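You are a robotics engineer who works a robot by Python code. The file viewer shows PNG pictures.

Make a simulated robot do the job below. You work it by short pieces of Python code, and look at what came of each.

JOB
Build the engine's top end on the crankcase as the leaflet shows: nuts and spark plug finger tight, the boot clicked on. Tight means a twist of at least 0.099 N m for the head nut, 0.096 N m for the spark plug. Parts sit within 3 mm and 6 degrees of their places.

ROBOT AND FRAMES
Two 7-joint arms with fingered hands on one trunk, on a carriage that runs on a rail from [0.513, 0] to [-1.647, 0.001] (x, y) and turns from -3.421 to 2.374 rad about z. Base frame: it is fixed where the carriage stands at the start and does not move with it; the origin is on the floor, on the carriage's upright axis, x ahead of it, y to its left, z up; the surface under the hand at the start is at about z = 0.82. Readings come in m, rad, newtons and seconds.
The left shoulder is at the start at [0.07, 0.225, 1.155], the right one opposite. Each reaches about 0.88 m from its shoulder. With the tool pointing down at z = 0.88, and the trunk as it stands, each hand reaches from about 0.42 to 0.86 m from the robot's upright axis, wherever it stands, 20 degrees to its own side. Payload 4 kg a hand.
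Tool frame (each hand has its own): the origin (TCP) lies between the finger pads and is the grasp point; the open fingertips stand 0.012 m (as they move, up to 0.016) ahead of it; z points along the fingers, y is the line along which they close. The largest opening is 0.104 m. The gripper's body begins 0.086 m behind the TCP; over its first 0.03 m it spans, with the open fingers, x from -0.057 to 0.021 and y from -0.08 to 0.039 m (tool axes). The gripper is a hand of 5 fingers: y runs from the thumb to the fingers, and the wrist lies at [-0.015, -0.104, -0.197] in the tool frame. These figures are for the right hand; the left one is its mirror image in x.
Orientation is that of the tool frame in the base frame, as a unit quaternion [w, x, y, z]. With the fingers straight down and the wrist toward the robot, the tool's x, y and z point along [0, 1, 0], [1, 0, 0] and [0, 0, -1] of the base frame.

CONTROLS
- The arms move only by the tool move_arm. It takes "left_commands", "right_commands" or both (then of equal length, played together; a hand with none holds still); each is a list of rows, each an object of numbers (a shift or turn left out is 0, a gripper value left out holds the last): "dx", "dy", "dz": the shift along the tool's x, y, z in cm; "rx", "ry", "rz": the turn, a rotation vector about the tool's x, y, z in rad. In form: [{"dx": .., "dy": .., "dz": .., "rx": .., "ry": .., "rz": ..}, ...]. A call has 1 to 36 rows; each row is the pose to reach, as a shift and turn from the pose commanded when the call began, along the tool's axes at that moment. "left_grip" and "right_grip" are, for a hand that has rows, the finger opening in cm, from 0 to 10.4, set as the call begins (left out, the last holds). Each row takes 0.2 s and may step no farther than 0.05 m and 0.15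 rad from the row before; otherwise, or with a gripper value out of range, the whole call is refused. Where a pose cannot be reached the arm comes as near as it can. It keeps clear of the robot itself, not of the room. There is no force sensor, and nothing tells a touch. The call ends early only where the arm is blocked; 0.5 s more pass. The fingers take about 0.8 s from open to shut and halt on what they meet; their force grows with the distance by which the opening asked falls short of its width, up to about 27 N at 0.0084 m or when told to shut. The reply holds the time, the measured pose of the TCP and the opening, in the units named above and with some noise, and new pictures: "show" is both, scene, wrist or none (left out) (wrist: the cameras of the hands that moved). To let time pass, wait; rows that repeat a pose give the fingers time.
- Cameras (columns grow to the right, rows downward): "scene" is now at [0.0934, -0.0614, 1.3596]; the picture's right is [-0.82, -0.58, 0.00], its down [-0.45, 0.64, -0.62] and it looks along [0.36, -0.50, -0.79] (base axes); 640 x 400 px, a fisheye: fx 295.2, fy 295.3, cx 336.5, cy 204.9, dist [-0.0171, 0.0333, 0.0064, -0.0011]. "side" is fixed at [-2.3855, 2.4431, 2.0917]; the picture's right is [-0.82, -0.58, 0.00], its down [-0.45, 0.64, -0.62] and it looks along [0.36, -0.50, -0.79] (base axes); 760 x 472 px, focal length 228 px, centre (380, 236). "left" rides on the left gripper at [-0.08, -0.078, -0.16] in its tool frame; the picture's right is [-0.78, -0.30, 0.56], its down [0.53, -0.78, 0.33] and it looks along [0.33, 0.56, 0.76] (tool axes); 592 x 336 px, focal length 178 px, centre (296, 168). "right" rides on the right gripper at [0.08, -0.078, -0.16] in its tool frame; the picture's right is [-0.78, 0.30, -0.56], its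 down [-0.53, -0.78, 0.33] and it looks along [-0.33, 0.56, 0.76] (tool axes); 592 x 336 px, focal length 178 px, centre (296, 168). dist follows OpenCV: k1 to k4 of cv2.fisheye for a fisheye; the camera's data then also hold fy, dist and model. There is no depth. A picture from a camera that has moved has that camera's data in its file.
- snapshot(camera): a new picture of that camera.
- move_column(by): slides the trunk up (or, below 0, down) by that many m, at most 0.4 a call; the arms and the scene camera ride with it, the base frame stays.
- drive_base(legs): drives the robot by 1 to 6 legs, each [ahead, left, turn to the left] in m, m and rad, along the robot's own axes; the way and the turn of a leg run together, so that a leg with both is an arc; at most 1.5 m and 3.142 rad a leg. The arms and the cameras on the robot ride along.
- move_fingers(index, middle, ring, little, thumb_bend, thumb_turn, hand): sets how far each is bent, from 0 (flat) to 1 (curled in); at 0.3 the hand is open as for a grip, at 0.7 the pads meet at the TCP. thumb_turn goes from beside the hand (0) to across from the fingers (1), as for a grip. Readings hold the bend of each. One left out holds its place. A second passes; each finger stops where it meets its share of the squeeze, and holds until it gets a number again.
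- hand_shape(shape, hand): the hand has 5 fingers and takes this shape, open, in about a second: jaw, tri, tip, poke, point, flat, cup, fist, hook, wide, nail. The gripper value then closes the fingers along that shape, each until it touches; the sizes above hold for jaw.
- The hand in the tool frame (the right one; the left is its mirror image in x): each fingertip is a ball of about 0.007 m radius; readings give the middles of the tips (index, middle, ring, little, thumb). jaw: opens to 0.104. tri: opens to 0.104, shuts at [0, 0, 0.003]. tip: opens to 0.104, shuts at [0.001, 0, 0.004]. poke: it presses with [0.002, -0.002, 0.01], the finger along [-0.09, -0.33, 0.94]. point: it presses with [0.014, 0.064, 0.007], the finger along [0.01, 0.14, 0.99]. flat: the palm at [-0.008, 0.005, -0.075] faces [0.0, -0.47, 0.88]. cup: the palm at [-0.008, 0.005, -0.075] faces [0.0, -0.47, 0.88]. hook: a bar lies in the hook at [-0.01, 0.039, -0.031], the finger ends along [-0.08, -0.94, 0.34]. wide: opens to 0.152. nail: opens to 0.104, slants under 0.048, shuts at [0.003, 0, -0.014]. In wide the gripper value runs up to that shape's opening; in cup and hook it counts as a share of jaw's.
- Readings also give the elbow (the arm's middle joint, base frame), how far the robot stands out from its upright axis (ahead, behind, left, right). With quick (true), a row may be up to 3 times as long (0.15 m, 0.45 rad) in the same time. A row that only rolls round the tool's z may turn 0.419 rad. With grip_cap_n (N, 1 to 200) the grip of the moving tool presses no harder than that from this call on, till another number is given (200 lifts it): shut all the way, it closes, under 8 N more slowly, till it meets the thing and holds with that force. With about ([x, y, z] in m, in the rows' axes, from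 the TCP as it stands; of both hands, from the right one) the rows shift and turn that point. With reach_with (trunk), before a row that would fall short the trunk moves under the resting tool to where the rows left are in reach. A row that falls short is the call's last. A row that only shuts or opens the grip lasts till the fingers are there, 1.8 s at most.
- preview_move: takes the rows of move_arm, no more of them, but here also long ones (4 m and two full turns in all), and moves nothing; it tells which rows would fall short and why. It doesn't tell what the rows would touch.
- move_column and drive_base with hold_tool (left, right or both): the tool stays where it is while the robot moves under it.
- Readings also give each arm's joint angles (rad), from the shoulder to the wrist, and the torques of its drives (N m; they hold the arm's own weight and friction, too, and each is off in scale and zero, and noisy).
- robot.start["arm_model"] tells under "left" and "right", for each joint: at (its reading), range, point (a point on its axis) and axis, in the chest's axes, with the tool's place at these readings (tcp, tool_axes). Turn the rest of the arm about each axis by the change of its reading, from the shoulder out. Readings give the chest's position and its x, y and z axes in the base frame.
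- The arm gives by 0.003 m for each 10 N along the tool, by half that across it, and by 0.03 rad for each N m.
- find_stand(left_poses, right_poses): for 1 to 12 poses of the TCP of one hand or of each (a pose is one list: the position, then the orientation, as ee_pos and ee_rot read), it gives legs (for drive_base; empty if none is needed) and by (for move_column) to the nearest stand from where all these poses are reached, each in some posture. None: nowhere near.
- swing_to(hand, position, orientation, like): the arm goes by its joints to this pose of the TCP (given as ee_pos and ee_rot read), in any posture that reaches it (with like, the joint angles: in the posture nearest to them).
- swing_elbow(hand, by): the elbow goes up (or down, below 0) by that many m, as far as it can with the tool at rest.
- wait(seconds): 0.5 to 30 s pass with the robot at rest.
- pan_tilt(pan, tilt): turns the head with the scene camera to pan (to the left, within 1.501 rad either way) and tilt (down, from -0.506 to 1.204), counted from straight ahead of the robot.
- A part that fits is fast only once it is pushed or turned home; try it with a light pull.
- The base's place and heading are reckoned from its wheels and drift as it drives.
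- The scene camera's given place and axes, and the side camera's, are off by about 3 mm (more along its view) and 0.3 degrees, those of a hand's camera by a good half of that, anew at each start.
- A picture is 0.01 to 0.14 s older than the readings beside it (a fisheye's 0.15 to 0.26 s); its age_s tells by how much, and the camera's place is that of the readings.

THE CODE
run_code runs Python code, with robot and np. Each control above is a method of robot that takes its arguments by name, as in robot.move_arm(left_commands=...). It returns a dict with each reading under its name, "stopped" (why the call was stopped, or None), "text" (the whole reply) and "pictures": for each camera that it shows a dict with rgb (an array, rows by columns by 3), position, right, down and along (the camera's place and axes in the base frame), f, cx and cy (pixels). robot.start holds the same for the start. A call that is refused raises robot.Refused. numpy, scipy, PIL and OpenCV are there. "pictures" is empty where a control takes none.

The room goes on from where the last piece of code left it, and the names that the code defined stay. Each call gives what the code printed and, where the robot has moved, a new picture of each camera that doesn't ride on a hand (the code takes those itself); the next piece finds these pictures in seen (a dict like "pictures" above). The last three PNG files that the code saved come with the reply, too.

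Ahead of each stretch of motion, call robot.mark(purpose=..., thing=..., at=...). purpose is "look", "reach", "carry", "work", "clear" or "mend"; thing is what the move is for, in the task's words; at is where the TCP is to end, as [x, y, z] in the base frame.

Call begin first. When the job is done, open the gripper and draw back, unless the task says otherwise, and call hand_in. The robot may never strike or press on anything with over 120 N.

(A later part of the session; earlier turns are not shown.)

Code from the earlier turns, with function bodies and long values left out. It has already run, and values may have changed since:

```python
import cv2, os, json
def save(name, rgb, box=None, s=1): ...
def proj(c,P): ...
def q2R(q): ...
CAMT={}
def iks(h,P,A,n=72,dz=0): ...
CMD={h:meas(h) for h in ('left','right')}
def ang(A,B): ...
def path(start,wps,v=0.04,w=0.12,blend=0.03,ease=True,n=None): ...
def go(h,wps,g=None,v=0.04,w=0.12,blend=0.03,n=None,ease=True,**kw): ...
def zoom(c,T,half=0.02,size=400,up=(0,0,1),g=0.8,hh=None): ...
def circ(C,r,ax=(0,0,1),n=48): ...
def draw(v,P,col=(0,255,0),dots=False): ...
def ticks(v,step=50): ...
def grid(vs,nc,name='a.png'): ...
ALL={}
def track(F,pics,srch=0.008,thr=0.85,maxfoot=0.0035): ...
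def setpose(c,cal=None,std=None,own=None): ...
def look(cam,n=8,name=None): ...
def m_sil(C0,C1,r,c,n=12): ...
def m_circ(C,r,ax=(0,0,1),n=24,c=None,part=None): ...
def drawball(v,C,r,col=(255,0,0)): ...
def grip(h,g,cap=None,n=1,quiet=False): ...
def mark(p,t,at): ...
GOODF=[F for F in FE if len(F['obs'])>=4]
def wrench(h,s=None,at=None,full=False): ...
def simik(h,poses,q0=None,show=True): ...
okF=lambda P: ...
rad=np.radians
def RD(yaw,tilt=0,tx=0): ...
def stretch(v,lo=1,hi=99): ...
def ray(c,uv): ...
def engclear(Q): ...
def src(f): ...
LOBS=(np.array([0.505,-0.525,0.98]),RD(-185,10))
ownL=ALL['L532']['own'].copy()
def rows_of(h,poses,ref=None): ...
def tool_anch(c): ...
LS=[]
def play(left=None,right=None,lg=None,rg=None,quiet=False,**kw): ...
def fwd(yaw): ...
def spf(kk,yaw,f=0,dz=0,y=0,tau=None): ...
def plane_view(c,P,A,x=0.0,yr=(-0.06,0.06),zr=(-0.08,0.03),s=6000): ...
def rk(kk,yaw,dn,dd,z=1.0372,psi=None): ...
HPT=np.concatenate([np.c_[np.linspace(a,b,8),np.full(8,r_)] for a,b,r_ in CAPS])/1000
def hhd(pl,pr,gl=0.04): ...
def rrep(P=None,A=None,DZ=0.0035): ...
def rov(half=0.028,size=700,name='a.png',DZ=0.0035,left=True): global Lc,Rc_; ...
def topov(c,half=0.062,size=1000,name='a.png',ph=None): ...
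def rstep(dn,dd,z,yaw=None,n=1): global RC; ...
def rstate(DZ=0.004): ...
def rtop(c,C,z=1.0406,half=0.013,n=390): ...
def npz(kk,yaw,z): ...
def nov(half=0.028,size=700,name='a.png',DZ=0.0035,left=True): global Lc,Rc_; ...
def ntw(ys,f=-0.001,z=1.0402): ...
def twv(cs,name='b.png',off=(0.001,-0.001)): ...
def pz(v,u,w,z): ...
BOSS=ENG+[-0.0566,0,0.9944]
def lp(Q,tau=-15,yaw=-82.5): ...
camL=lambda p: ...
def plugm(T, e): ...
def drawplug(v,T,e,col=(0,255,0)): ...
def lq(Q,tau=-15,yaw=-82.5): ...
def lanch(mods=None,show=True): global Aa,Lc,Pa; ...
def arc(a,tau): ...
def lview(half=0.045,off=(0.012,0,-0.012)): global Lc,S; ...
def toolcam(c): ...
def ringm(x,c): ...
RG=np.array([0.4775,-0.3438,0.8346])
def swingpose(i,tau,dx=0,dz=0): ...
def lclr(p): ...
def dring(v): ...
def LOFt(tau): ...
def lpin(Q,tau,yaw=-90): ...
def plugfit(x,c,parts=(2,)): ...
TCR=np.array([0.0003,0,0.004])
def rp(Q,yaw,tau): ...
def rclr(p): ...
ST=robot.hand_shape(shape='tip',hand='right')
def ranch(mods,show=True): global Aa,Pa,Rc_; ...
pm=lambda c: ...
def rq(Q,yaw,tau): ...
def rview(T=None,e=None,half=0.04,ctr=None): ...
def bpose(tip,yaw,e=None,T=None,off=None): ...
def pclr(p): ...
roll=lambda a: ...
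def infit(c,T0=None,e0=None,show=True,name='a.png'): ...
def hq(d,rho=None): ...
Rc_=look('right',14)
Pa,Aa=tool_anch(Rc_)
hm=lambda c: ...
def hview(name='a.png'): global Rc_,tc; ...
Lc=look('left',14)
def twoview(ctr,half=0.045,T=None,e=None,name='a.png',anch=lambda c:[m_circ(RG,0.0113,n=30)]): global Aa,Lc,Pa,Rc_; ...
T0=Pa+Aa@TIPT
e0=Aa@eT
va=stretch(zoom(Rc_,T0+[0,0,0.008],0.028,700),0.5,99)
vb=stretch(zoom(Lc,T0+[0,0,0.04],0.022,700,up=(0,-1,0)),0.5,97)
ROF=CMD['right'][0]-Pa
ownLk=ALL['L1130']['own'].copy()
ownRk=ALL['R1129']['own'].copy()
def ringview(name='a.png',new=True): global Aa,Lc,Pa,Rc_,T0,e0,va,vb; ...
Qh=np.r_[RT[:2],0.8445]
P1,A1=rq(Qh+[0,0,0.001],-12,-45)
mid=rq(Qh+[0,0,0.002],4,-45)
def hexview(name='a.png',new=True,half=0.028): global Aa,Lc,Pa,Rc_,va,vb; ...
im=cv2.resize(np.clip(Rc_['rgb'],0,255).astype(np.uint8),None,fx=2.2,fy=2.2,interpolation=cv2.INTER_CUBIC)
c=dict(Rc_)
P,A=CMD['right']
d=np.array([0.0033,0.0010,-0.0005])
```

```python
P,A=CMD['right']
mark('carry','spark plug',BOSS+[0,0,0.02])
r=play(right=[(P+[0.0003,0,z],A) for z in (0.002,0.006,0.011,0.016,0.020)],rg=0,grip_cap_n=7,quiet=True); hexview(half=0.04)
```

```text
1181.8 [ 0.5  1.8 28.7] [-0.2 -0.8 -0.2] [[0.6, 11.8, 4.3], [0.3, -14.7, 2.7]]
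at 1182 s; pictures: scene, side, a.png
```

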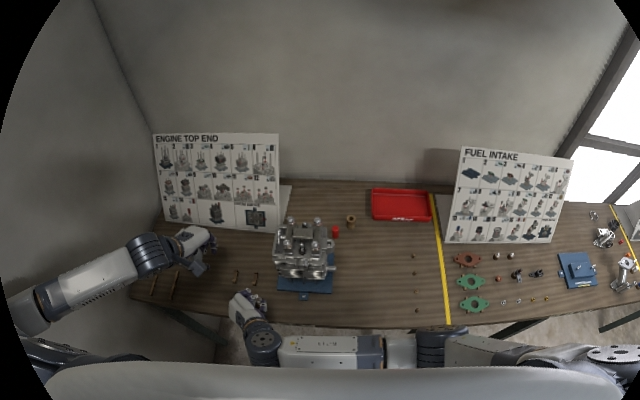

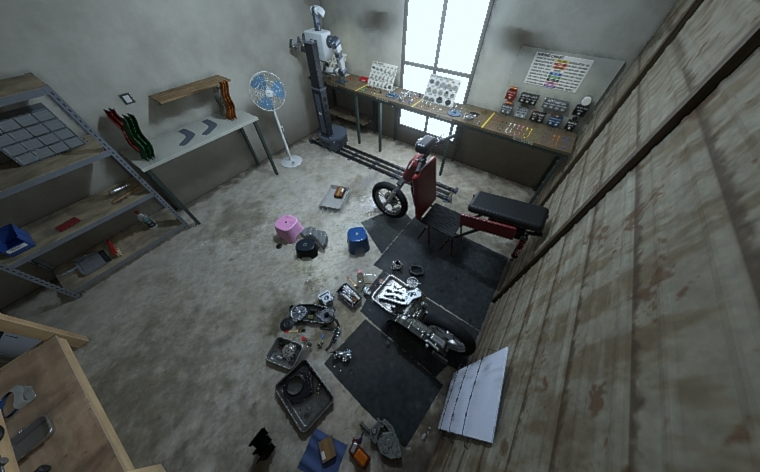

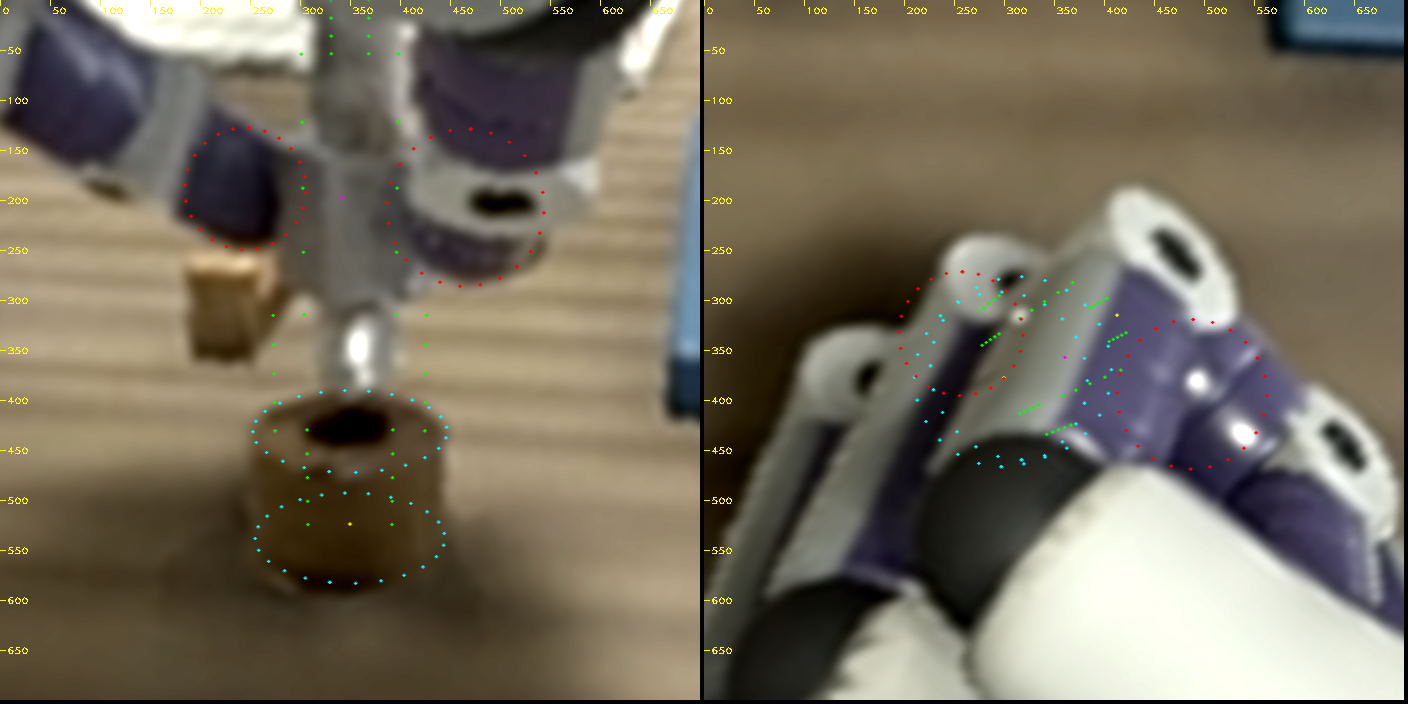

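```python
o_,d_=None,None
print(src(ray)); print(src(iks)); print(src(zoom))
rr=ray(va,358,396); rr=rr[1] if isinstance(rr,tuple) else rr
C=np.array(va['position']); Ct=Aa.T@(C-Pa); dt=Aa.T@np.ravel(rr)
for yt in (-0.0005,-0.001,-0.0015,-0.002):
    s=(yt-Ct[1])/dt[1]; T=Ct+s*dt; print(yt,(T*1000).round(1),'world rel pinch',((Aa@(T-[0.0005,0,0.0035]))*1000).round(1))
print(Aa.T@[0,0,-1], ST['left_joint angles'])
```

```text
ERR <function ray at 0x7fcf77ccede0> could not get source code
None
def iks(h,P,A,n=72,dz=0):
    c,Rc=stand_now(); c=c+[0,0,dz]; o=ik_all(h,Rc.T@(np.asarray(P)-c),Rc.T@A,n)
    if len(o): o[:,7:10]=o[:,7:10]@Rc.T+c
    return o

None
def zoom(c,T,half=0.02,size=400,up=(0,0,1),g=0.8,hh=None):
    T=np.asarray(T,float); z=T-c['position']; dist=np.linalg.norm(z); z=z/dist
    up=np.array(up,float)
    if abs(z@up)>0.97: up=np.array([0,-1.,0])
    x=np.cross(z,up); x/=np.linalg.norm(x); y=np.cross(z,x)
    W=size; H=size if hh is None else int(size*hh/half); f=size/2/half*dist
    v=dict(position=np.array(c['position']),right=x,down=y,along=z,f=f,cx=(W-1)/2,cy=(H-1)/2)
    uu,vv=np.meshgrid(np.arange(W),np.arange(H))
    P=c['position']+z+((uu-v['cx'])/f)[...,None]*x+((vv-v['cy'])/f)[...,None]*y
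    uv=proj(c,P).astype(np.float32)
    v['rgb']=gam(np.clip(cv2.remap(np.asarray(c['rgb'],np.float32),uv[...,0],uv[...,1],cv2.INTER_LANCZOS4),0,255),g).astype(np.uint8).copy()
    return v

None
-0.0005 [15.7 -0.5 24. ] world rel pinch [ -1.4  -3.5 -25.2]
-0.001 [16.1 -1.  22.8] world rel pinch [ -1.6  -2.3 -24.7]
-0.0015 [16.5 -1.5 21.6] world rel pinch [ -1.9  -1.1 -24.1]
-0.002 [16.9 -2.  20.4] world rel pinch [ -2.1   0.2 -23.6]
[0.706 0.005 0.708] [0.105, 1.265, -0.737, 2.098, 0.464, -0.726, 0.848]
at 1182 s; pictures: none, as the robot has not moved
```

```python
TIPT=np.array([0.0163,-0.0013,0.0221]); eT=np.array([0.706,0.005,0.708]); eT/=np.linalg.norm(eT)
P,A=CMD['right']; tipnow=P+A@TIPT-ROF; print(tipnow)
wR=[bpose([0.472,-0.343,0.93],-5),bpose([0.40,-0.345,1.03],20),bpose([0.30,-0.385,1.05],60),bpose([0.288,-0.44,1.03],95),bpose(BOSS+[-0.002,0,0.016],108)]
pR=path(CMD['right'],wR,v=0.035,w=0.11,blend=0.04); print(len(pR))
o=simik('right',pR); print([ (round(rclr(p)[0],3),round(pclr(p),3)) for p in pR])
o2=simik('right',[bpose(BOSS+[0,0,-0.006],y) for y in range(108,50,-6)],q0=o[-1,:7])
def lclr(P,A,g=0.01):
    L=HPT[:,:3]*[-1,1,1]; Q=P+L@A.T; return min(engclear(q_)-r_ for q_,r_ in zip(Q[::2],HPT[::2,3])),(Q[:,2]-HPT[:,3]).min()-0.8206,Q
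rng=np.random.default_rng(0); res=[]
ct,Rt=CAMT['left']; tgt=BOSS+[0,0,0.008]
for it in range(6000):
    az=rng.uniform(80,108); el=rng.uniform(8,24); dist=rng.uniform(0.13,0.19)
    C=tgt+dist*np.array([np.cos(rad(az))*np.cos(rad(el)),np.sin(rad(az))*np.cos(rad(el)),np.sin(rad(el))])
    yw=rng.uniform(-200,-60); tl=rng.uniform(-50,50); tx=rng.uniform(-50,50); A=RD(yw,tl,tx); P=C-A@ct; R=A@Rt; d=R.T@(tgt-C)
    if d[2]<=0: continue
    u,v=178*d[0]/d[2],178*d[1]/d[2]
    if abs(u)>200 or abs(v)>105: continue
    c1,c2,Q=lclr(P,A)
    if c1<0.03 or c2<0.03: continue
    s=np.clip((Q-C)@(tgt-C)/dist**2,0,1); occ=(np.linalg.norm(Q-(C+s[:,None]*(tgt-C)),axis=1)-HPT[:,3])[:100].min()
    if occ<0.03: continue
    res.append((ang(A,CMD['left'][1]),az,el,dist,yw,tl,tx,u,v,c1,c2,occ,*P))
res=np.array(sorted(res)); print(len(res)); print(res[:14].round(3))
```

```text
[ 0.48  -0.344  0.841]
22
[[ 0.379 -0.024 -1.589  1.537 -0.511 -1.092  0.201  0.08  -0.203  1.062]
 [ 0.464  0.049 -1.572  1.792 -0.341 -1.173  0.025  0.056 -0.231  1.073]
 [ 0.595  0.195 -1.556  2.042 -0.107 -1.149 -0.132  0.008 -0.27   1.098]
 [ 0.767  0.37  -1.539  2.225  0.187 -1.028 -0.277 -0.049 -0.308  1.144]
 [ 0.96   0.551 -1.585  2.264  0.507 -0.762 -0.478 -0.104 -0.33   1.205]
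 [ 1.261  0.674 -1.801  2.217  0.965 -0.432 -0.851 -0.14  -0.349  1.288]
 [ 1.472  0.725 -1.966  2.118  1.97  -0.36  -1.882 -0.154 -0.351  1.343]
 [ 1.343  0.741 -1.77   1.952  2.212 -0.716 -2.276 -0.158 -0.343  1.314]
 [ 1.313  0.656 -1.706  1.744  2.319 -1.001 -2.514 -0.134 -0.357  1.303]
 [ 1.311  0.54  -1.688  1.521  2.362 -1.264 -2.709 -0.099 -0.375  1.297]
 [ 1.305  0.388 -1.701  1.287  2.356 -1.486 -2.893 -0.051 -0.393  1.29 ]] [ 1.302  0.345 -1.707  1.226  2.348 -1.538 -2.94  -0.037 -0.396  1.288]
[(np.float64(0.059), np.float64(0.061)), (np.float64(0.057), np.float64(0.059)), (np.float64(0.053), np.float64(0.055)), (np.float64(0.048), np.float64(0.048)), (np.float64(0.044), np.float64(0.043)), (np.float64(0.047), np.float64(0.042)), (np.float64(0.055), np.float64(0.042)), (np.float64(0.058), np.float64(0.043)), (np.float64(0.057), np.float64(0.04)), (np.float64(0.049), np.float64(0.038)), (np.float64(0.041), np.float64(0.036)), (np.float64(0.038), np.float64(0.032)), (np.float64(0.039), np.float64(0.03)), (np.float64(0.04), np.float64(0.029)), (np.float64(0.038), np.float64(0.026)), (np.float64(0.035), np.float64(0.023)), (np.float64(0.034), np.float64(0.023)), (np.float64(0.033), np.float64(0.025)), (np.float64(0.033), np.float64(0.023)), (np.float64(0.032), np.float64(0.016)), (np.float64(0.027), np.float64(0.007)), (np.float64(0.024), np.float64(0.003))]
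[[ 1.269  0.321 -1.719  1.177  2.332 -1.529 -2.977 -0.03  -0.395  1.277]
 [ 1.26   0.378 -1.709  1.254  2.342 -1.433 -2.904 -0.048 -0.389  1.276]
 [ 1.251  0.432 -1.703  1.33   2.346 -1.332 -2.832 -0.066 -0.383  1.275]
 [ 1.242  0.483 -1.7    1.406  2.345 -1.227 -2.761 -0.082 -0.376  1.275]
 [ 1.234  0.531 -1.7    1.48   2.337 -1.118 -2.689 -0.097 -0.37   1.275]
 [ 1.228  0.576 -1.705  1.552  2.323 -1.005 -2.615 -0.111 -0.363  1.275]
 [ 1.224  0.616 -1.717  1.623  2.301 -0.888 -2.536 -0.123 -0.356  1.276]
 [ 1.227  0.65  -1.737  1.692  2.27  -0.766 -2.449 -0.133 -0.35   1.279]
 [ 1.237  0.678 -1.77   1.758  2.228 -0.638 -2.35  -0.141 -0.346  1.283]
 [ 1.264  0.696 -1.824  1.82   2.171 -0.5   -2.231 -0.146 -0.345  1.29 ]] [ 1.264  0.696 -1.824  1.82   2.171 -0.5   -2.231 -0.146 -0.345  1.29 ]
5
[[   0.967   92.525   20.796    0.182  -94.91   -36.409  -40.523  152.833 -101.794    0.037    0.219    0.085    0.448   -0.399    1.057]
 [   1.044   95.852   21.982    0.151 -102.861  -39.889  -46.476  156.744  -85.086    0.031    0.213    0.084    0.436   -0.435    1.069]
 [   1.087  100.949   21.613    0.148  -86.511  -40.422  -41.839  179.95   -80.276    0.033    0.211    0.086    0.443   -0.412    1.056]
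 [   1.188  103.084   15.589    0.186  -82.013  -37.229  -49.591  176.274  -55.046    0.038    0.206    0.084    0.429   -0.373    1.055]
 [   1.285  106.49    12.045    0.19   -73.589  -46.787  -42.304  197.757 -103.222    0.064    0.196    0.088    0.433   -0.335    1.049]]
at 1182 s; pictures: none, as the robot has not moved
```

```python
for n in ['R915','R925','R929','R945','R949','R957','R977','R1001','R1021','R1025','R1033','R1053','R1100']:
    s=ALL[n]['st']; A=q2R(s['right_ee_rot']); print(n,round(s['t']),np.round(s['right_joint angles'],2),'yaw',round(np.degrees(np.arctan2(A[1,1],A[0,1]))),'zz',A[2,2].round(2),np.round(s['right_ee_pos'],3))
for yw in (108,80,55):
    o=iks('right',*bpose(BOSS,yw),36); print(yw,len(o)); print(o[::max(1,len(o)//8)].round(2))
for yw in (220,160,100,40,-20,-60):
    o=iks('right',BOSS+[0,0,0.05],RD(yw),36); print('V',yw,len(o)); print(o[::max(1,len(o)//5)].round(2))
```

```text
R915 973 [ 1.2   0.23 -1.5   1.55 -1.46  1.09  2.29] yaw 29 zz -1.0 [ 0.39  -0.421  1.043]
R925 986 [ 1.27 -0.04 -1.54  1.14 -1.23  1.57  1.45] yaw 76 zz -1.0 [ 0.395 -0.42   1.046]
R929 989 [ 1.26 -0.05 -1.54  1.12 -1.23  1.57  1.44] yaw 76 zz -1.0 [ 0.398 -0.422  1.041]
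R945 1006 [ 1.25  0.21 -1.53  1.52 -1.37  1.12  2.17] yaw 35 zz -1.0 [ 0.389 -0.419  1.052]
R949 1007 [ 1.25  0.05 -1.52  1.25 -1.24  1.42  1.66] yaw 61 zz -1.0 [ 0.393 -0.426  1.045]
R957 1014 [ 1.24  0.2  -1.54  1.47 -1.39  1.09  2.2 ] yaw 31 zz -1.0 [ 0.397 -0.432  1.043]
R977 1024 [ 1.31  0.12 -1.57  1.32 -1.32  1.35  1.8 ] yaw 54 zz -0.99 [ 0.367 -0.456  1.047]
R1001 1042 [ 1.31  0.14 -1.54  1.23 -1.33  1.25  1.96] yaw 37 zz -0.99 [ 0.372 -0.498  1.05 ]
R1021 1053 [ 1.23  0.23 -1.48  1.32 -1.31  1.08  2.09] yaw 24 zz -1.0 [ 0.378 -0.491  1.044]
R1025 1056 [ 0.9   0.44 -1.23  1.58 -1.23  0.9   0.83] yaw 64 zz -0.56 [ 0.385 -0.478  1.059]
R1033 1063 [ 0.85  0.56 -1.35  1.85 -1.81  0.49  1.52] yaw 42 zz -0.56 [ 0.375 -0.467  1.044]
R1053 1084 [ 1.26 -0.09 -1.52  0.87 -1.23  1.57  1.34] yaw 68 zz -1.0 [ 0.392 -0.48   1.028]
R1100 1122 [ 1.21  0.44 -1.57  1.73 -1.53  0.94  2.44] yaw 19 zz -1.0 [ 0.33  -0.421  1.029]
108 15
[[ 1.66  0.1  -2.5   1.19 -0.06  1.33 -0.25  0.04 -0.42  1.39  0.06]
 [ 1.6   0.17 -2.35  1.19 -0.22  1.35 -0.15  0.02 -0.42  1.37  0.22]
 [ 1.53  0.23 -2.19  1.19 -0.38  1.38 -0.05 -0.   -0.41  1.35  0.38]
 [ 1.44  0.28 -2.02  1.19 -0.54  1.42  0.04 -0.02 -0.41  1.33  0.55]
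 [ 1.35  0.31 -1.85  1.19 -0.7   1.48  0.12 -0.03 -0.4   1.3   0.53]
 [ 1.25  0.33 -1.67  1.19  2.3  -1.55 -2.95 -0.03 -0.39  1.27  0.05]
 [ 1.25  0.33 -1.67  1.19 -0.84  1.55  0.19 -0.03 -0.39  1.27  0.46]
 [ 1.15  0.33 -1.49  1.19  2.16 -1.63 -2.89 -0.03 -0.38  1.25  0.11]
 [ 1.15  0.33 -1.49  1.19 -0.98  1.63  0.25 -0.03 -0.38  1.25  0.38]
 [ 1.05  0.31 -1.31  1.19  2.02 -1.72 -2.84 -0.03 -0.37  1.22  0.16]
 [ 1.05  0.31 -1.31  1.19 -1.12  1.72  0.3  -0.03 -0.37  1.22  0.29]
 [ 0.96  0.28 -1.14  1.19  1.88 -1.81 -2.8  -0.02 -0.36  1.19  0.2 ]
 [ 0.96  0.28 -1.14  1.19 -1.26  1.81  0.34 -0.02 -0.36  1.19  0.2 ]
 [ 0.87  0.24 -0.97  1.19  1.75 -1.91 -2.77 -0.01 -0.34  1.17  0.1 ]
 [ 0.87  0.24 -0.97  1.19 -1.39  1.91  0.37 -0.01 -0.34  1.17  0.1 ]]
80 24
[[ 1.71  0.33 -2.45  1.54  0.06  0.85 -0.08 -0.04 -0.41  1.41  0.11]
 [ 1.52  0.48 -2.12  1.54 -0.39  0.89  0.24 -0.08 -0.39  1.35  0.45]
 [ 1.26  0.56 -1.73  1.54  2.36 -1.03 -2.65 -0.11 -0.37  1.28  0.36]
 [ 1.12  0.57 -1.53  1.54 -0.95  1.13  0.59 -0.11 -0.35  1.25  0.88]
 [ 0.85  0.51 -1.13  1.54  1.91 -1.35 -2.43 -0.1  -0.32  1.18  0.57]
 [ 0.74  0.45 -0.95  1.54 -1.36  1.47  0.74 -0.08 -0.3   1.15  0.54]
 [ 0.56  0.29 -0.63  1.54  1.54 -1.72 -2.38 -0.03 -0.27  1.11  0.29]
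 [ 0.5   0.19 -0.48  1.54 -1.73  1.84  0.75 -0.   -0.26  1.09  0.17]]
55 31
[[ 1.77  0.41 -2.52  1.82 -2.56 -0.4   2.8  -0.06 -0.4   1.42  0.05]
 [ 1.55  0.6  -2.19  1.82  2.81 -0.36 -2.72 -0.12 -0.38  1.36  0.06]
 [ 1.41  0.66 -1.99  1.82 -0.73  0.44  0.74 -0.14 -0.36  1.32  0.57]
 [ 1.07  0.72 -1.55  1.82  1.95 -0.67 -2.1  -0.15 -0.32  1.25  0.69]
 [ 0.89  0.7  -1.32  1.82 -1.34  0.81  1.1  -0.15 -0.3   1.21  0.69]
 [ 0.59  0.58 -0.92  1.82  1.57 -1.09 -2.   -0.12 -0.26  1.14  0.69]
 [ 0.48  0.49 -0.75  1.82 -1.67  1.23  1.14 -0.09 -0.24  1.11  0.69]
 [ 0.31  0.27 -0.46  1.82  1.28 -1.51 -2.06 -0.03 -0.2   1.07  0.5 ]
 [ 0.26  0.15 -0.34  1.82 -1.97  1.64  1.03  0.01 -0.19  1.06  0.37]
 [ 0.2  -0.11 -0.11  1.82  0.94 -1.89 -2.25  0.09 -0.16  1.05  0.12]
 [ 0.19 -0.25 -0.    1.82 -2.34  2.    0.79  0.13 -0.16  1.06  0.01]]
V 220 16
[[ 2.08 -0.4  -2.48  1.74  1.76 -1.08  2.76  0.2  -0.35  1.51  0.  ]
 [ 1.99 -0.3  -2.39  1.74 -1.49  1.22 -0.36  0.17 -0.37  1.49  0.1 ]
 [ 1.79 -0.13 -2.2   1.74  1.43 -1.49  2.77  0.12 -0.41  1.44  0.23]
 [ 1.68 -0.06 -2.09  1.74 -1.82  1.62 -0.4   0.1  -0.41  1.4   0.34]
 [ 1.44  0.04 -1.86  1.74  1.09 -1.88  2.64  0.07 -0.42  1.33  0.13]
 [ 1.32  0.07 -1.73  1.74 -2.19  2.   -0.57  0.06 -0.41  1.29  0.01]]
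V 160 10
[[ 1.87 -0.33 -2.44  1.31 -0.85  1.45  0.02  0.18 -0.38  1.45  0.07]
 [ 1.71 -0.19 -2.2   1.31  2.02 -1.63 -3.    0.14 -0.4   1.41  0.  ]
 [ 1.62 -0.13 -2.07  1.31  1.89 -1.73 -2.96  0.12 -0.41  1.38  0.05]
 [ 1.53 -0.09 -1.94  1.31  1.76 -1.84 -2.93  0.11 -0.41  1.35  0.07]
 [ 1.43 -0.06 -1.81  1.31  1.63 -1.95 -2.91  0.1  -0.41  1.32  0.06]]
V 100 16
[[ 1.79 -0.15 -2.44  1.2   2.73 -1.36 -2.5   0.12 -0.41  1.44  0.12]
 [ 1.73 -0.08 -2.31  1.2  -0.57  1.41  0.73  0.1  -0.41  1.42  0.26]
 [ 1.57  0.03 -2.02  1.2   2.27 -1.55 -2.26  0.07 -0.42  1.37  0.43]
 [ 1.48  0.06 -1.87  1.2  -1.01  1.63  0.94  0.06 -0.42  1.34  0.38]
 [ 1.29  0.09 -1.56  1.2   1.86 -1.81 -2.12  0.05 -0.41  1.28  0.19]
 [ 1.19  0.08 -1.41  1.2  -1.42  1.91  1.05  0.05 -0.4   1.26  0.1 ]]
V 40 25
[[ 1.87  0.13 -2.46  1.53 -0.15  0.75  1.27  0.03 -0.41  1.46  0.11]
 [ 1.58  0.34 -2.    1.53  2.32 -0.93 -1.43 -0.04 -0.41  1.37  0.55]
 [ 1.34  0.4  -1.65  1.53 -1.15  1.13  1.87 -0.06 -0.39  1.3   0.8 ]
 [ 0.97  0.34 -1.13  1.53  1.59 -1.5  -1.19 -0.04 -0.36  1.2   0.51]
 [ 0.77  0.2  -0.81  1.53 -1.8   1.74  1.93  0.   -0.32  1.15  0.26]]
V -20 30
[[ 1.97  0.21 -2.51  1.95  0.35 -0.17  1.6  -0.   -0.4   1.49  0.05]
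 [ 1.64  0.49 -2.08  1.95  1.08 -0.51  0.56 -0.09 -0.39  1.39  0.48]
 [ 1.16  0.59 -1.52  1.95  1.05 -0.9   0.23 -0.11 -0.35  1.26  0.56]
 [ 0.58  0.36 -0.82  1.95 -2.3   1.39  2.99 -0.05 -0.27  1.12  0.01]
 [ 0.33  0.02 -0.45  1.95 -2.57  1.68  2.65  0.05 -0.21  1.06  0.29]]
V -60 29
[[ 2.03  0.02 -2.52  2.08  0.52 -0.7   2.24  0.07 -0.39  1.51  0.04]
 [ 1.83  0.23 -2.3   2.08 -2.52  0.87 -1.27 -0.   -0.41  1.45  0.26]
 [ 1.43  0.45 -1.87  2.08  0.61 -1.15  1.42 -0.07 -0.39  1.33  0.44]
 [ 1.1   0.49 -1.53  2.08 -2.6   1.32 -1.99 -0.09 -0.36  1.24  0.26]
 [ 0.64  0.37 -1.05  2.08  0.36 -1.52  0.73 -0.05 -0.28  1.12  0.44]
 [ 0.3   0.08 -0.68  2.08  0.11 -1.63  0.28  0.04 -0.2   1.06  0.38]]
at 1182 s; pictures: none, as the robot has not moved
```

```python
print(LOBS); 
def camof(h,P,A): ct,Rt=CAMT[h]; return P+A@ct,A@Rt
C,R=camof('left',*LOBS); print(C,R[:,2],np.degrees(np.arctan2(LOBS[1][1,1],LOBS[1][0,1])))
for T in ([0.40,-0.345,1.05],[0.43,-0.345,1.02],[0.36,-0.36,1.06],BOSS+[0,0,0.045]):
    d=R.T@(np.array(T)-C); print(T,(178*d[:2]/d[2]).round(),np.linalg.norm(d).round(3),np.degrees(np.arctan2(*(C-T)[[1,0]])).round())
print(ALL['R1021']['st']['left_joint angles'],ALL['R1021']['st']['left_ee_pos'])
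for n in ['R915','R859','R825']: print(ALL[n]['st']['left_joint angles'],ALL[n]['st']['left_ee_pos'])
c=LS[-1]; im=cv2.resize(np.clip(c['rgb'],0,255).astype(np.uint8),None,fx=2,fy=2,interpolation=cv2.INTER_CUBIC); save('a.png',im); print(c['position'],c['st']['t'])
```

```text
(array([ 0.505, -0.525,  0.98 ]), array([[-0.086, -0.981, -0.174],
       [-0.996,  0.087,  0.   ],
       [ 0.015,  0.173, -0.985]]))
[ 0.616 -0.451  1.124] [-0.706 -0.284 -0.648] 174.9232669834303
[0.4, -0.345, 1.05] [  71. -181.] 0.251 -26.0
[0.43, -0.345, 1.02] [ 100. -147.] 0.238 -30.0
[0.36, -0.36, 1.06] [  37. -176.] 0.279 -20.0
[ 0.3   -0.45   1.039] [ -19. -110.] 0.327 -0.0
[0.967, 0.82, -1.267, 1.274, 2.087, -1.159, -1.566] [0.5043, -0.5248, 0.9784]
[0.967, 0.822, -1.267, 1.274, 2.087, -1.159, -1.566] [0.5022, -0.5259, 0.9789]
[0.976, 0.824, -1.283, 1.274, 2.098, -1.154, -1.569] [0.5025, -0.5241, 0.9775]
[0.979, 0.826, -1.279, 1.281, 2.096, -1.155, -1.562] [0.5042, -0.5241, 0.9789]
[ 0.62  -0.449  1.122] 1122.4
at 1182 s; pictures: a.png
```

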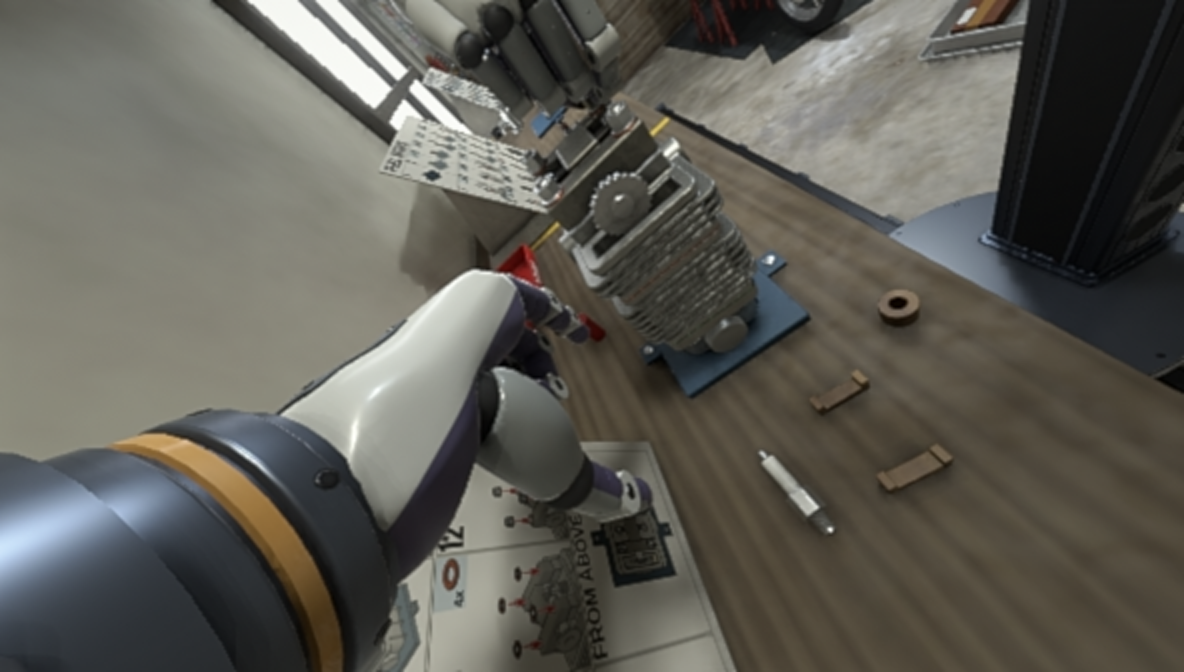

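```python
pR=path(CMD['right'],[bpose([0.474,-0.343,0.90],-12),bpose([0.455,-0.345,0.985],-10)],v=0.02,w=0.11,blend=0.03,n=13)
pL=path(CMD['left'],[(np.array([0.57,-0.47,0.965]),RD(-140,3)),LOBS],v=0.03,w=0.13,blend=0.03,n=13)
print([round(hhd(a,b,0.01),3) for a,b in zip(pL,pR)]); print([round(rclr(p)[0],3) for p in pR]); print([round(lclr(*p)[0],3) for p in pL])
o=simik('left',pL); o=simik('right',pR)
print(max(ang(a[1],b[1]) for a,b in zip(pL[:-1],pL[1:])))
```

```text
[np.float64(0.093), np.float64(0.097), np.float64(0.1), np.float64(0.098), np.float64(0.098), np.float64(0.1), np.float64(0.103), np.float64(0.107), np.float64(0.114), np.float64(0.123), np.float64(0.134), np.float64(0.145), np.float64(0.151)]
[np.float64(0.06), np.float64(0.059), np.float64(0.059), np.float64(0.058), np.float64(0.057), np.float64(0.056), np.float64(0.055), np.float64(0.054), np.float64(0.053), np.float64(0.051), np.float64(0.05), np.float64(0.049), np.float64(0.049)]
[np.float64(0.143), np.float64(0.137), np.float64(0.129), np.float64(0.12), np.float64(0.111), np.float64(0.102), np.float64(0.091), np.float64(0.08), np.float64(0.069), np.float64(0.058), np.float64(0.049), np.float64(0.04), np.float64(0.037)]
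[[ 0.146  1.27  -0.762  2.074  0.538 -0.682  0.745  0.818 -0.08   1.267]
 [ 0.236  1.267 -0.82   2.026  0.709 -0.617  0.519  0.818 -0.09   1.268]
 [ 0.331  1.257 -0.882  1.972  0.915 -0.578  0.257  0.817 -0.1    1.268]
 [ 0.418  1.235 -0.931  1.912  1.138 -0.574 -0.028  0.815 -0.112  1.266]
 [ 0.483  1.202 -0.953  1.846  1.347 -0.61  -0.308  0.811 -0.124  1.261]
 [ 0.527  1.157 -0.95   1.779  1.511 -0.678 -0.55   0.805 -0.136  1.252]
 [ 0.56   1.106 -0.938  1.712  1.628 -0.761 -0.752  0.797 -0.149  1.242]
 [ 0.593  1.05  -0.926  1.645  1.712 -0.85  -0.923  0.788 -0.163  1.232]
 [ 0.629  0.99  -0.919  1.573  1.772 -0.947 -1.072  0.777 -0.178  1.223]
 [ 0.671  0.928 -0.918  1.496  1.815 -1.048 -1.205  0.765 -0.196  1.215]
 [ 0.716  0.863 -0.922  1.413  1.845 -1.149 -1.328  0.751 -0.214  1.209]
 [ 0.765  0.796 -0.932  1.324  1.865 -1.25  -1.445  0.735 -0.234  1.206]
 [ 0.79   0.762 -0.938  1.276  1.872 -1.299 -1.502  0.727 -0.244  1.205]] [ 0.79   0.762 -0.938  1.276  1.872 -1.299 -1.502  0.727 -0.244  1.205]
[[ 0.365 -0.04  -1.589  1.489 -0.541 -1.083  0.236  0.085 -0.198  1.06 ]
 [ 0.371 -0.034 -1.584  1.532 -0.522 -1.113  0.209  0.083 -0.2    1.061]
 [ 0.378 -0.029 -1.578  1.574 -0.504 -1.142  0.183  0.082 -0.202  1.062]
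 [ 0.385 -0.024 -1.572  1.614 -0.486 -1.171  0.157  0.08  -0.205  1.063]
 [ 0.393 -0.019 -1.566  1.654 -0.468 -1.199  0.133  0.079 -0.208  1.064]
 [ 0.401 -0.015 -1.559  1.694 -0.45  -1.226  0.109  0.077 -0.21   1.065]
 [ 0.409 -0.01  -1.552  1.733 -0.433 -1.253  0.085  0.076 -0.213  1.066]
 [ 0.418 -0.005 -1.545  1.772 -0.415 -1.279  0.062  0.074 -0.216  1.067]
 [ 0.428 -0.    -1.537  1.811 -0.396 -1.304  0.04   0.073 -0.219  1.068]
 [ 0.438  0.003 -1.529  1.848 -0.378 -1.33   0.018  0.071 -0.223  1.07 ]
 [ 0.448  0.006 -1.519  1.884 -0.359 -1.356 -0.004  0.071 -0.226  1.071]
 [ 0.458  0.007 -1.51   1.918 -0.341 -1.382 -0.025  0.07  -0.229  1.073]
 [ 0.463  0.008 -1.504  1.935 -0.331 -1.395 -0.035  0.07  -0.231  1.073]] [ 0.463  0.008 -1.504  1.935 -0.331 -1.395 -0.035  0.07  -0.231  1.073]
0.12453066757374115
at 1182 s; pictures: none, as the robot has not moved
```

```python
mark('carry','spark plug',BOSS+[0,0,0.02])
r=play(left=pL,right=pR)
Lc=look('left',14); Lc['own']=ownL.copy(); setpose(Lc); Rc_=look('right',14); Rc_['own']=ownRk.copy(); setpose(Rc_); Pa,Aa=tool_anch(Rc_)
def heldview(name='a.png',half=0.042):
    global va,vb
    T0=Pa+Aa@TIPT; e0=Aa@eT; tp=Pa+np.array(ST['right_fingertips'])[[0,4]]@Aa.T
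    va=stretch(zoom(Rc_,T0-e0*0.028,half,700),0.5,99); vb=stretch(zoom(Lc,T0-e0*0.028,half,700),0.5,99)
    for v in (va,vb): ticks(v,50); drawplug(v,T0,e0); drawball(v,tp[0],0.0068); drawball(v,tp[1],0.0083)
    grid([va,vb],2,name); print((np.array(ST['right_fingertips'])[[0,4]]*1000).round(1).tolist())
heldview()
```

```text
t 1184.8 stopped: None
  left [ 0.502 -0.526  0.979] err [-3.3 -1.5 -1.2] [-0.1  0.3 -0.1] gap 0.0305 F [-0.3 -0.2 -0.1] q [0.8, 0.75, -0.95, 1.27, 1.88, -1.3, -1.51]
  right [ 0.456 -0.339  1.015] err [ 0.4  1.3 -0.6] [-0.   0.4  0. ] gap 0.0093 F [-0.3 -0.2  0.3] q [0.45, 0.0, -1.5, 1.93, -0.34, -1.4, -0.05]
[[0.6, 11.8, 4.3], [1.1, -14.6, 2.9]]
at 1185 s; pictures: scene, side, a.png
```

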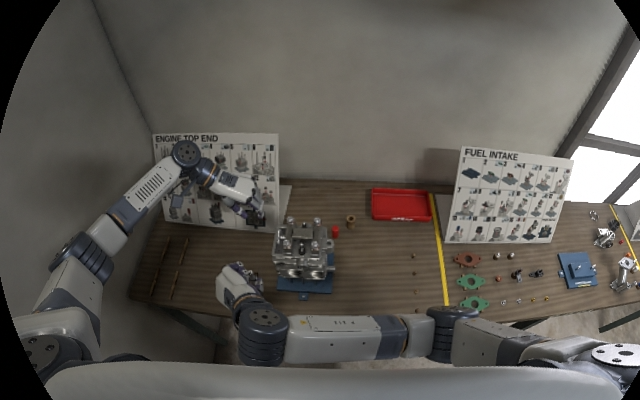

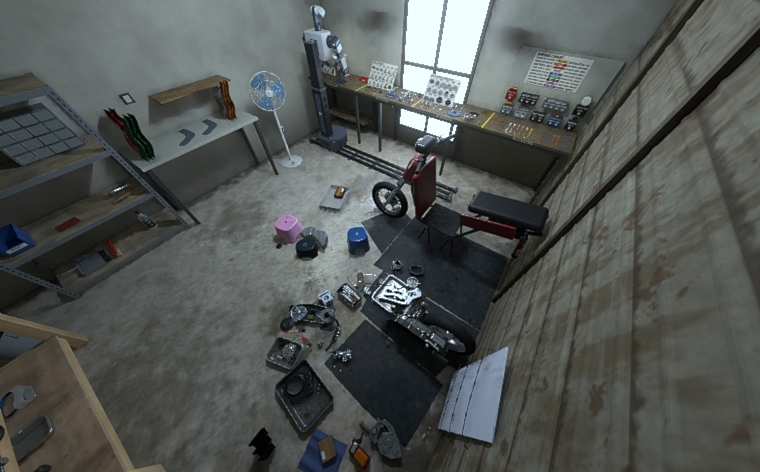

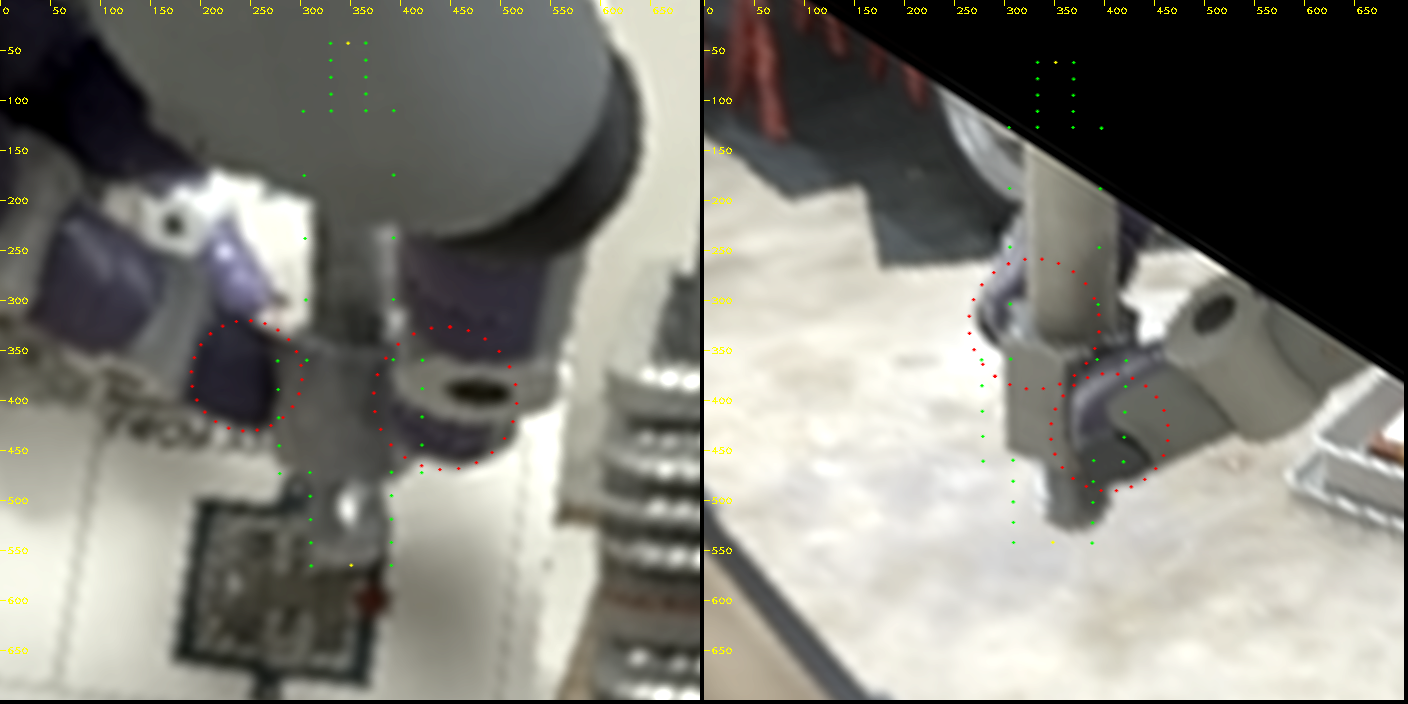

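```python
wR=[bpose([0.39,-0.348,1.025],15),bpose([0.305,-0.375,1.04],45),bpose([0.288,-0.43,1.028],62),bpose(BOSS+[-0.003,0,0.018],68)]
pR=path(CMD['right'],wR,v=0.025,w=0.10,blend=0.035); print(len(pR))
o=simik('right',pR); print([ (round(float(rclr(p)[0]),3),round(float(pclr(p)),3)) for p in pR])
pv=robot.preview_move(right_commands=rows_of('right',pR)); print(pv['text'][:600])
```

```text
15
[[ 0.471  0.049 -1.492  1.987 -0.292 -1.37  -0.077  0.057 -0.234  1.074]
 [ 0.511  0.13  -1.483  2.074 -0.196 -1.318 -0.137  0.03  -0.247  1.081]
 [ 0.558  0.213 -1.473  2.151 -0.091 -1.256 -0.194  0.002 -0.26   1.092]
 [ 0.61   0.299 -1.465  2.215  0.023 -1.183 -0.252 -0.026 -0.273  1.107]
 [ 0.67   0.389 -1.46   2.262  0.147 -1.09  -0.315 -0.055 -0.285  1.126]
 [ 0.739  0.483 -1.464  2.29   0.282 -0.976 -0.39  -0.084 -0.295  1.149]
 [ 0.821  0.577 -1.486  2.299  0.431 -0.846 -0.487 -0.113 -0.302  1.176]
 [ 0.921  0.664 -1.534  2.292  0.605 -0.708 -0.615 -0.137 -0.309  1.208]
 [ 1.049  0.736 -1.62   2.272  0.819 -0.567 -0.791 -0.157 -0.316  1.244]
 [ 1.216  0.776 -1.76   2.226  1.118 -0.425 -1.058 -0.167 -0.326  1.284]
 [ 1.354  0.781 -1.88   2.152  1.596 -0.351 -1.529 -0.168 -0.335  1.316]
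 [ 1.299  0.791 -1.786  2.052  1.932 -0.49  -1.931 -0.171 -0.33   1.305]
 [ 1.241  0.764 -1.696  1.929  2.084 -0.651 -2.155 -0.163 -0.331  1.291]
 [ 1.211  0.715 -1.641  1.795  2.177 -0.801 -2.318 -0.15  -0.338  1.281]
 [ 1.198  0.672 -1.626  1.716  2.206 -0.867 -2.386 -0.138 -0.345  1.275]] [ 1.198  0.672 -1.626  1.716  2.206 -0.867 -2.386 -0.138 -0.345  1.275]
[(0.047, 0.044), (0.047, 0.04), (0.05, 0.039), (0.053, 0.04), (0.054, 0.039), (0.055, 0.038), (0.052, 0.036), (0.044, 0.034), (0.041, 0.032), (0.038, 0.028), (0.035, 0.024), (0.032, 0.022), (0.023, 0.018), (0.022, 0.012), (0.019, 0.005)]
every row is in reach
right fingertips at the last pose, as now bent (base frame): [[0.3, -0.437, 1.038], [0.261, -0.435, 1.091], [0.266, -0.44, 1.106], [0.271, -0.442, 1.118], [0.29, -0.461, 1.04]]
at 1185 s; pictures: scene, side
```

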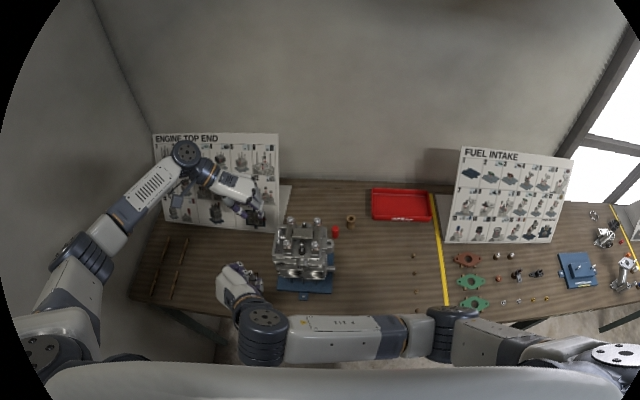

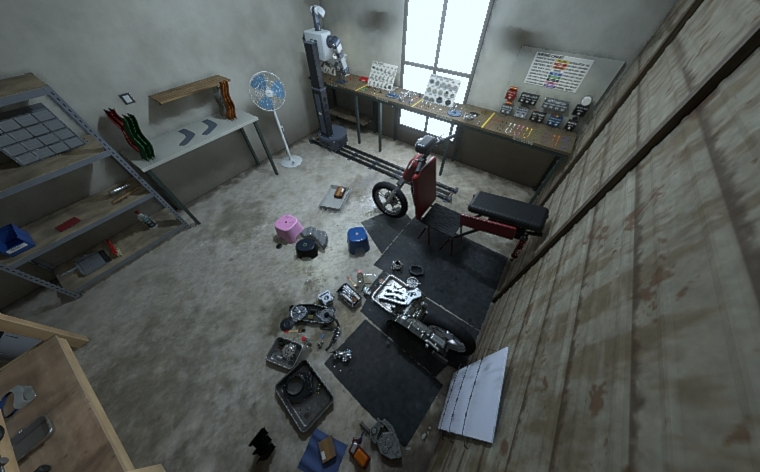

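```python
pR=path(CMD['right'],wR,v=0.025,w=0.10,blend=0.035,n=20)
r=play(right=pR)
def bossview(name='a.png',new=True,half=0.03,own=None):
    global va,vb,Rc_,Lc,Pa,Aa,T0,e0
    if new: Rc_=look('right',14); Lc=look('left',10); Lc['own']=ownL.copy(); setpose(Lc)
    Rc_['own']=(ownB if own is None else own).copy(); setpose(Rc_); Pa,Aa=tool_anch(Rc_); T0=Pa+Aa@TIPT; e0=Aa@eT
    va=stretch(zoom(Rc_,BOSS+[0,0,0.012],half,700),0.5,99.5); ticks(va,50); drawplug(va,T0,e0); draw(va,circ(BOSS,0.005,np.array([0,0,1.]),16),(255,0,0),True); draw(va,circ(BOSS,0.0115,np.array([0,0,1.]),24),(0,255,255),True)
    vb=stretch(zoom(Lc,BOSS+[0,0,0.05],0.04,700),0.5,99.5); ticks(vb,50); drawplug(vb,T0,e0)
    grid([va,vb],2,name); print(ST['t'],((T0-BOSS)*1000).round(1),e0,wrench('right').round(1),(np.array(ST['right_fingertips'])[[0,4]]*1000).round(1).tolist())
ownB=np.zeros(6); bossview()
im=cv2.resize(np.clip(Rc_['rgb'],0,255).astype(np.uint8),None,fx=2,fy=2,interpolation=cv2.INTER_CUBIC); save('b.png',im)
```

```text
t 1189.2 stopped: None
  right [ 0.295 -0.446  1.043] err [ 3.1 -0.1  0.3] [-0.1  0.5  0.1] gap 0.0092 F [ 0.1 -0.4 -0. ] q [1.2, 0.66, -1.63, 1.72, 2.19, -0.87, -2.37]
1189.2 [ 2.2  1.6 21.3] [-0.009  0.001 -1.   ] [ 0.1 -0.4 -0. ] [[0.6, 11.8, 4.3], [0.7, -14.8, 3.6]]
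at 1189 s; pictures: scene, side, a.png, b.png
```

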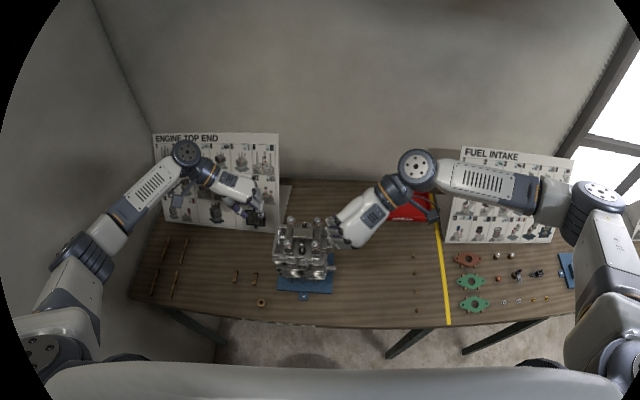

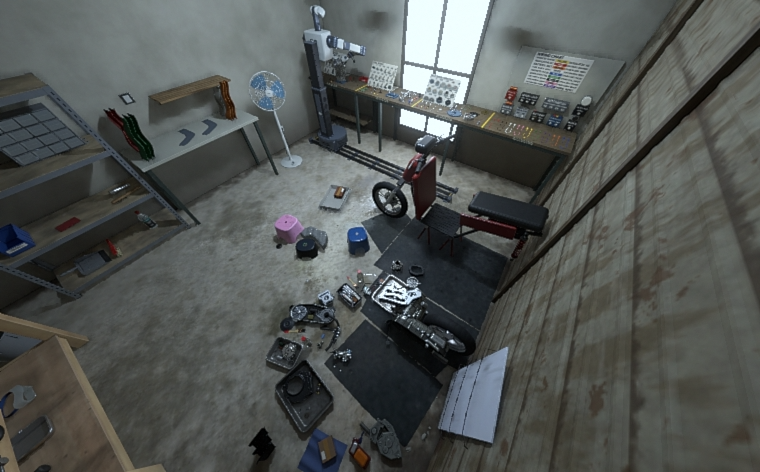

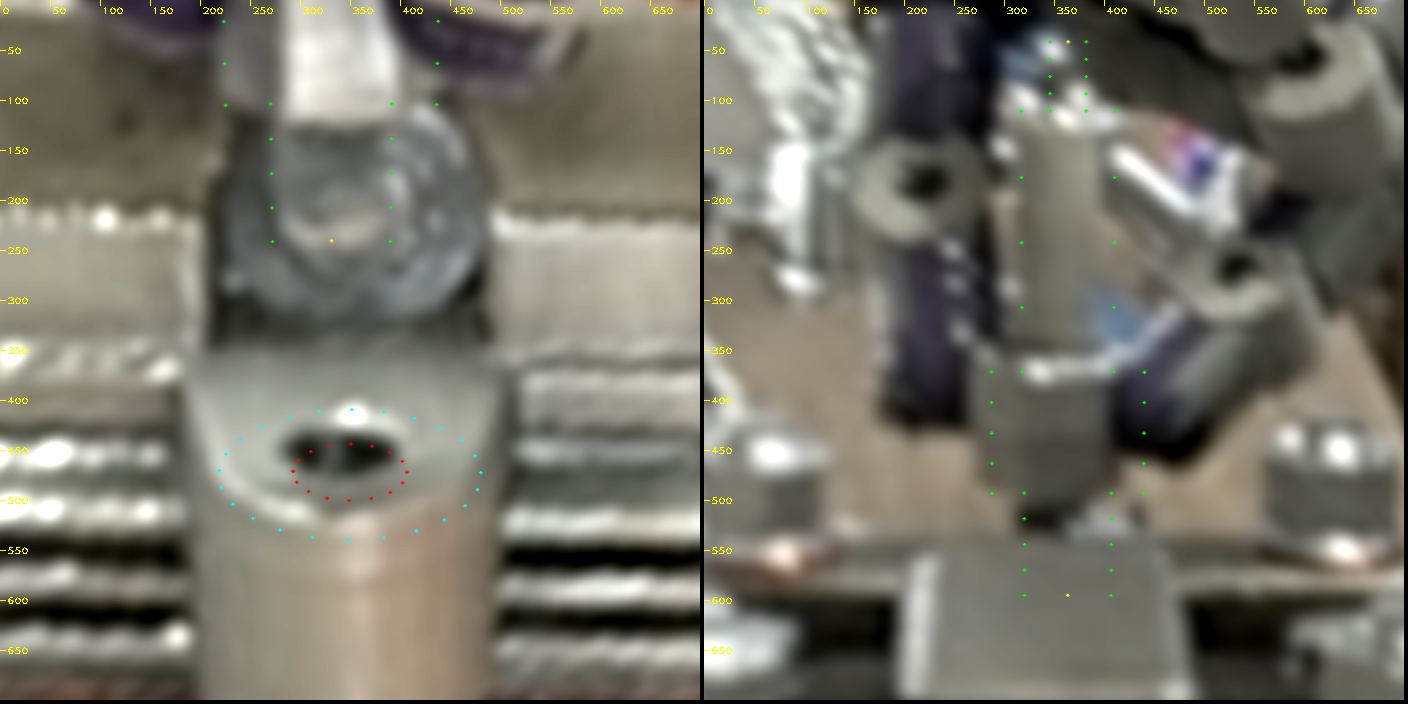

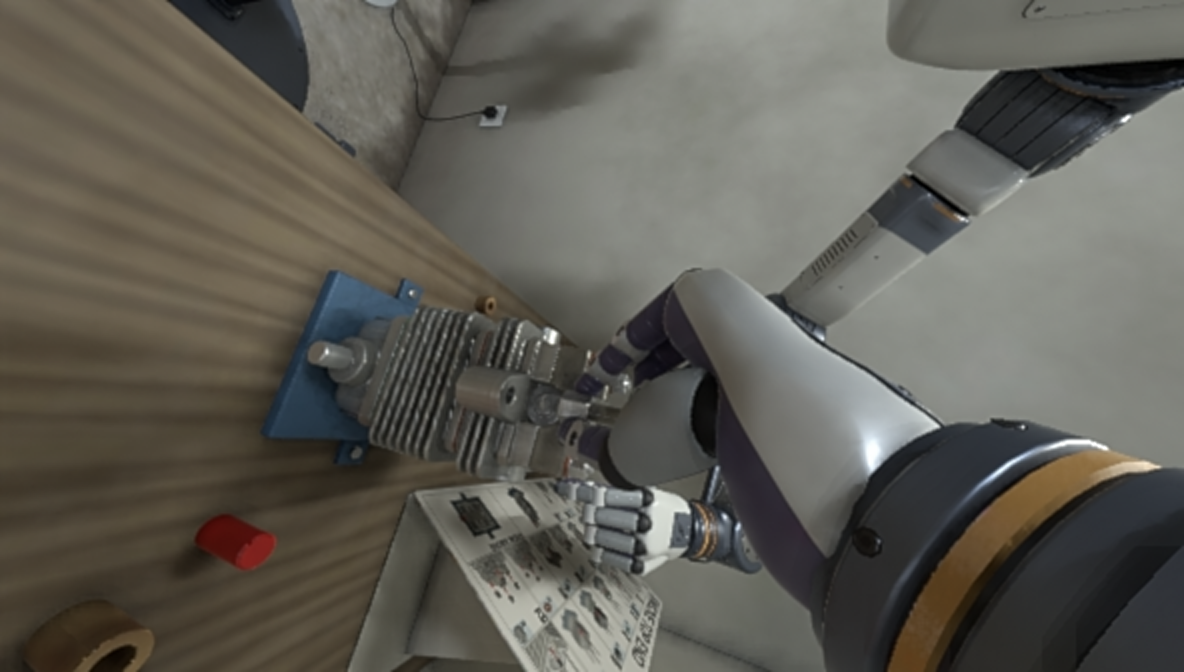

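```python
RB68=Rc_; LB68=Lc
pR=path(CMD['right'],[bpose(BOSS+[-0.003,-0.0005,0.008],104)],v=0.025,w=0.10,n=8); o=simik('right',pR,show=False); print(o[-1].round(2))
r=play(right=pR); bossview()
```

```text
[ 1.23  0.39 -1.62  1.27  2.28 -1.51 -2.87 -0.05 -0.39  1.27]
t 1191.3 stopped: None
  right [ 0.293 -0.449  1.034] err [ 2.  -0.1  1.1] [-0.2  0.5 -0. ] gap 0.0092 F [ 0.3  0.1 -0.5] q [1.24, 0.38, -1.62, 1.26, 2.28, -1.51, -2.86]
1191.3 [ 0.8  0.6 12.1] [-0.008 -0.007 -1.   ] [ 0.3  0.1 -0.5] [[0.6, 11.8, 4.3], [0.7, -14.8, 3.6]]
at 1191 s; pictures: scene, side, a.png
```

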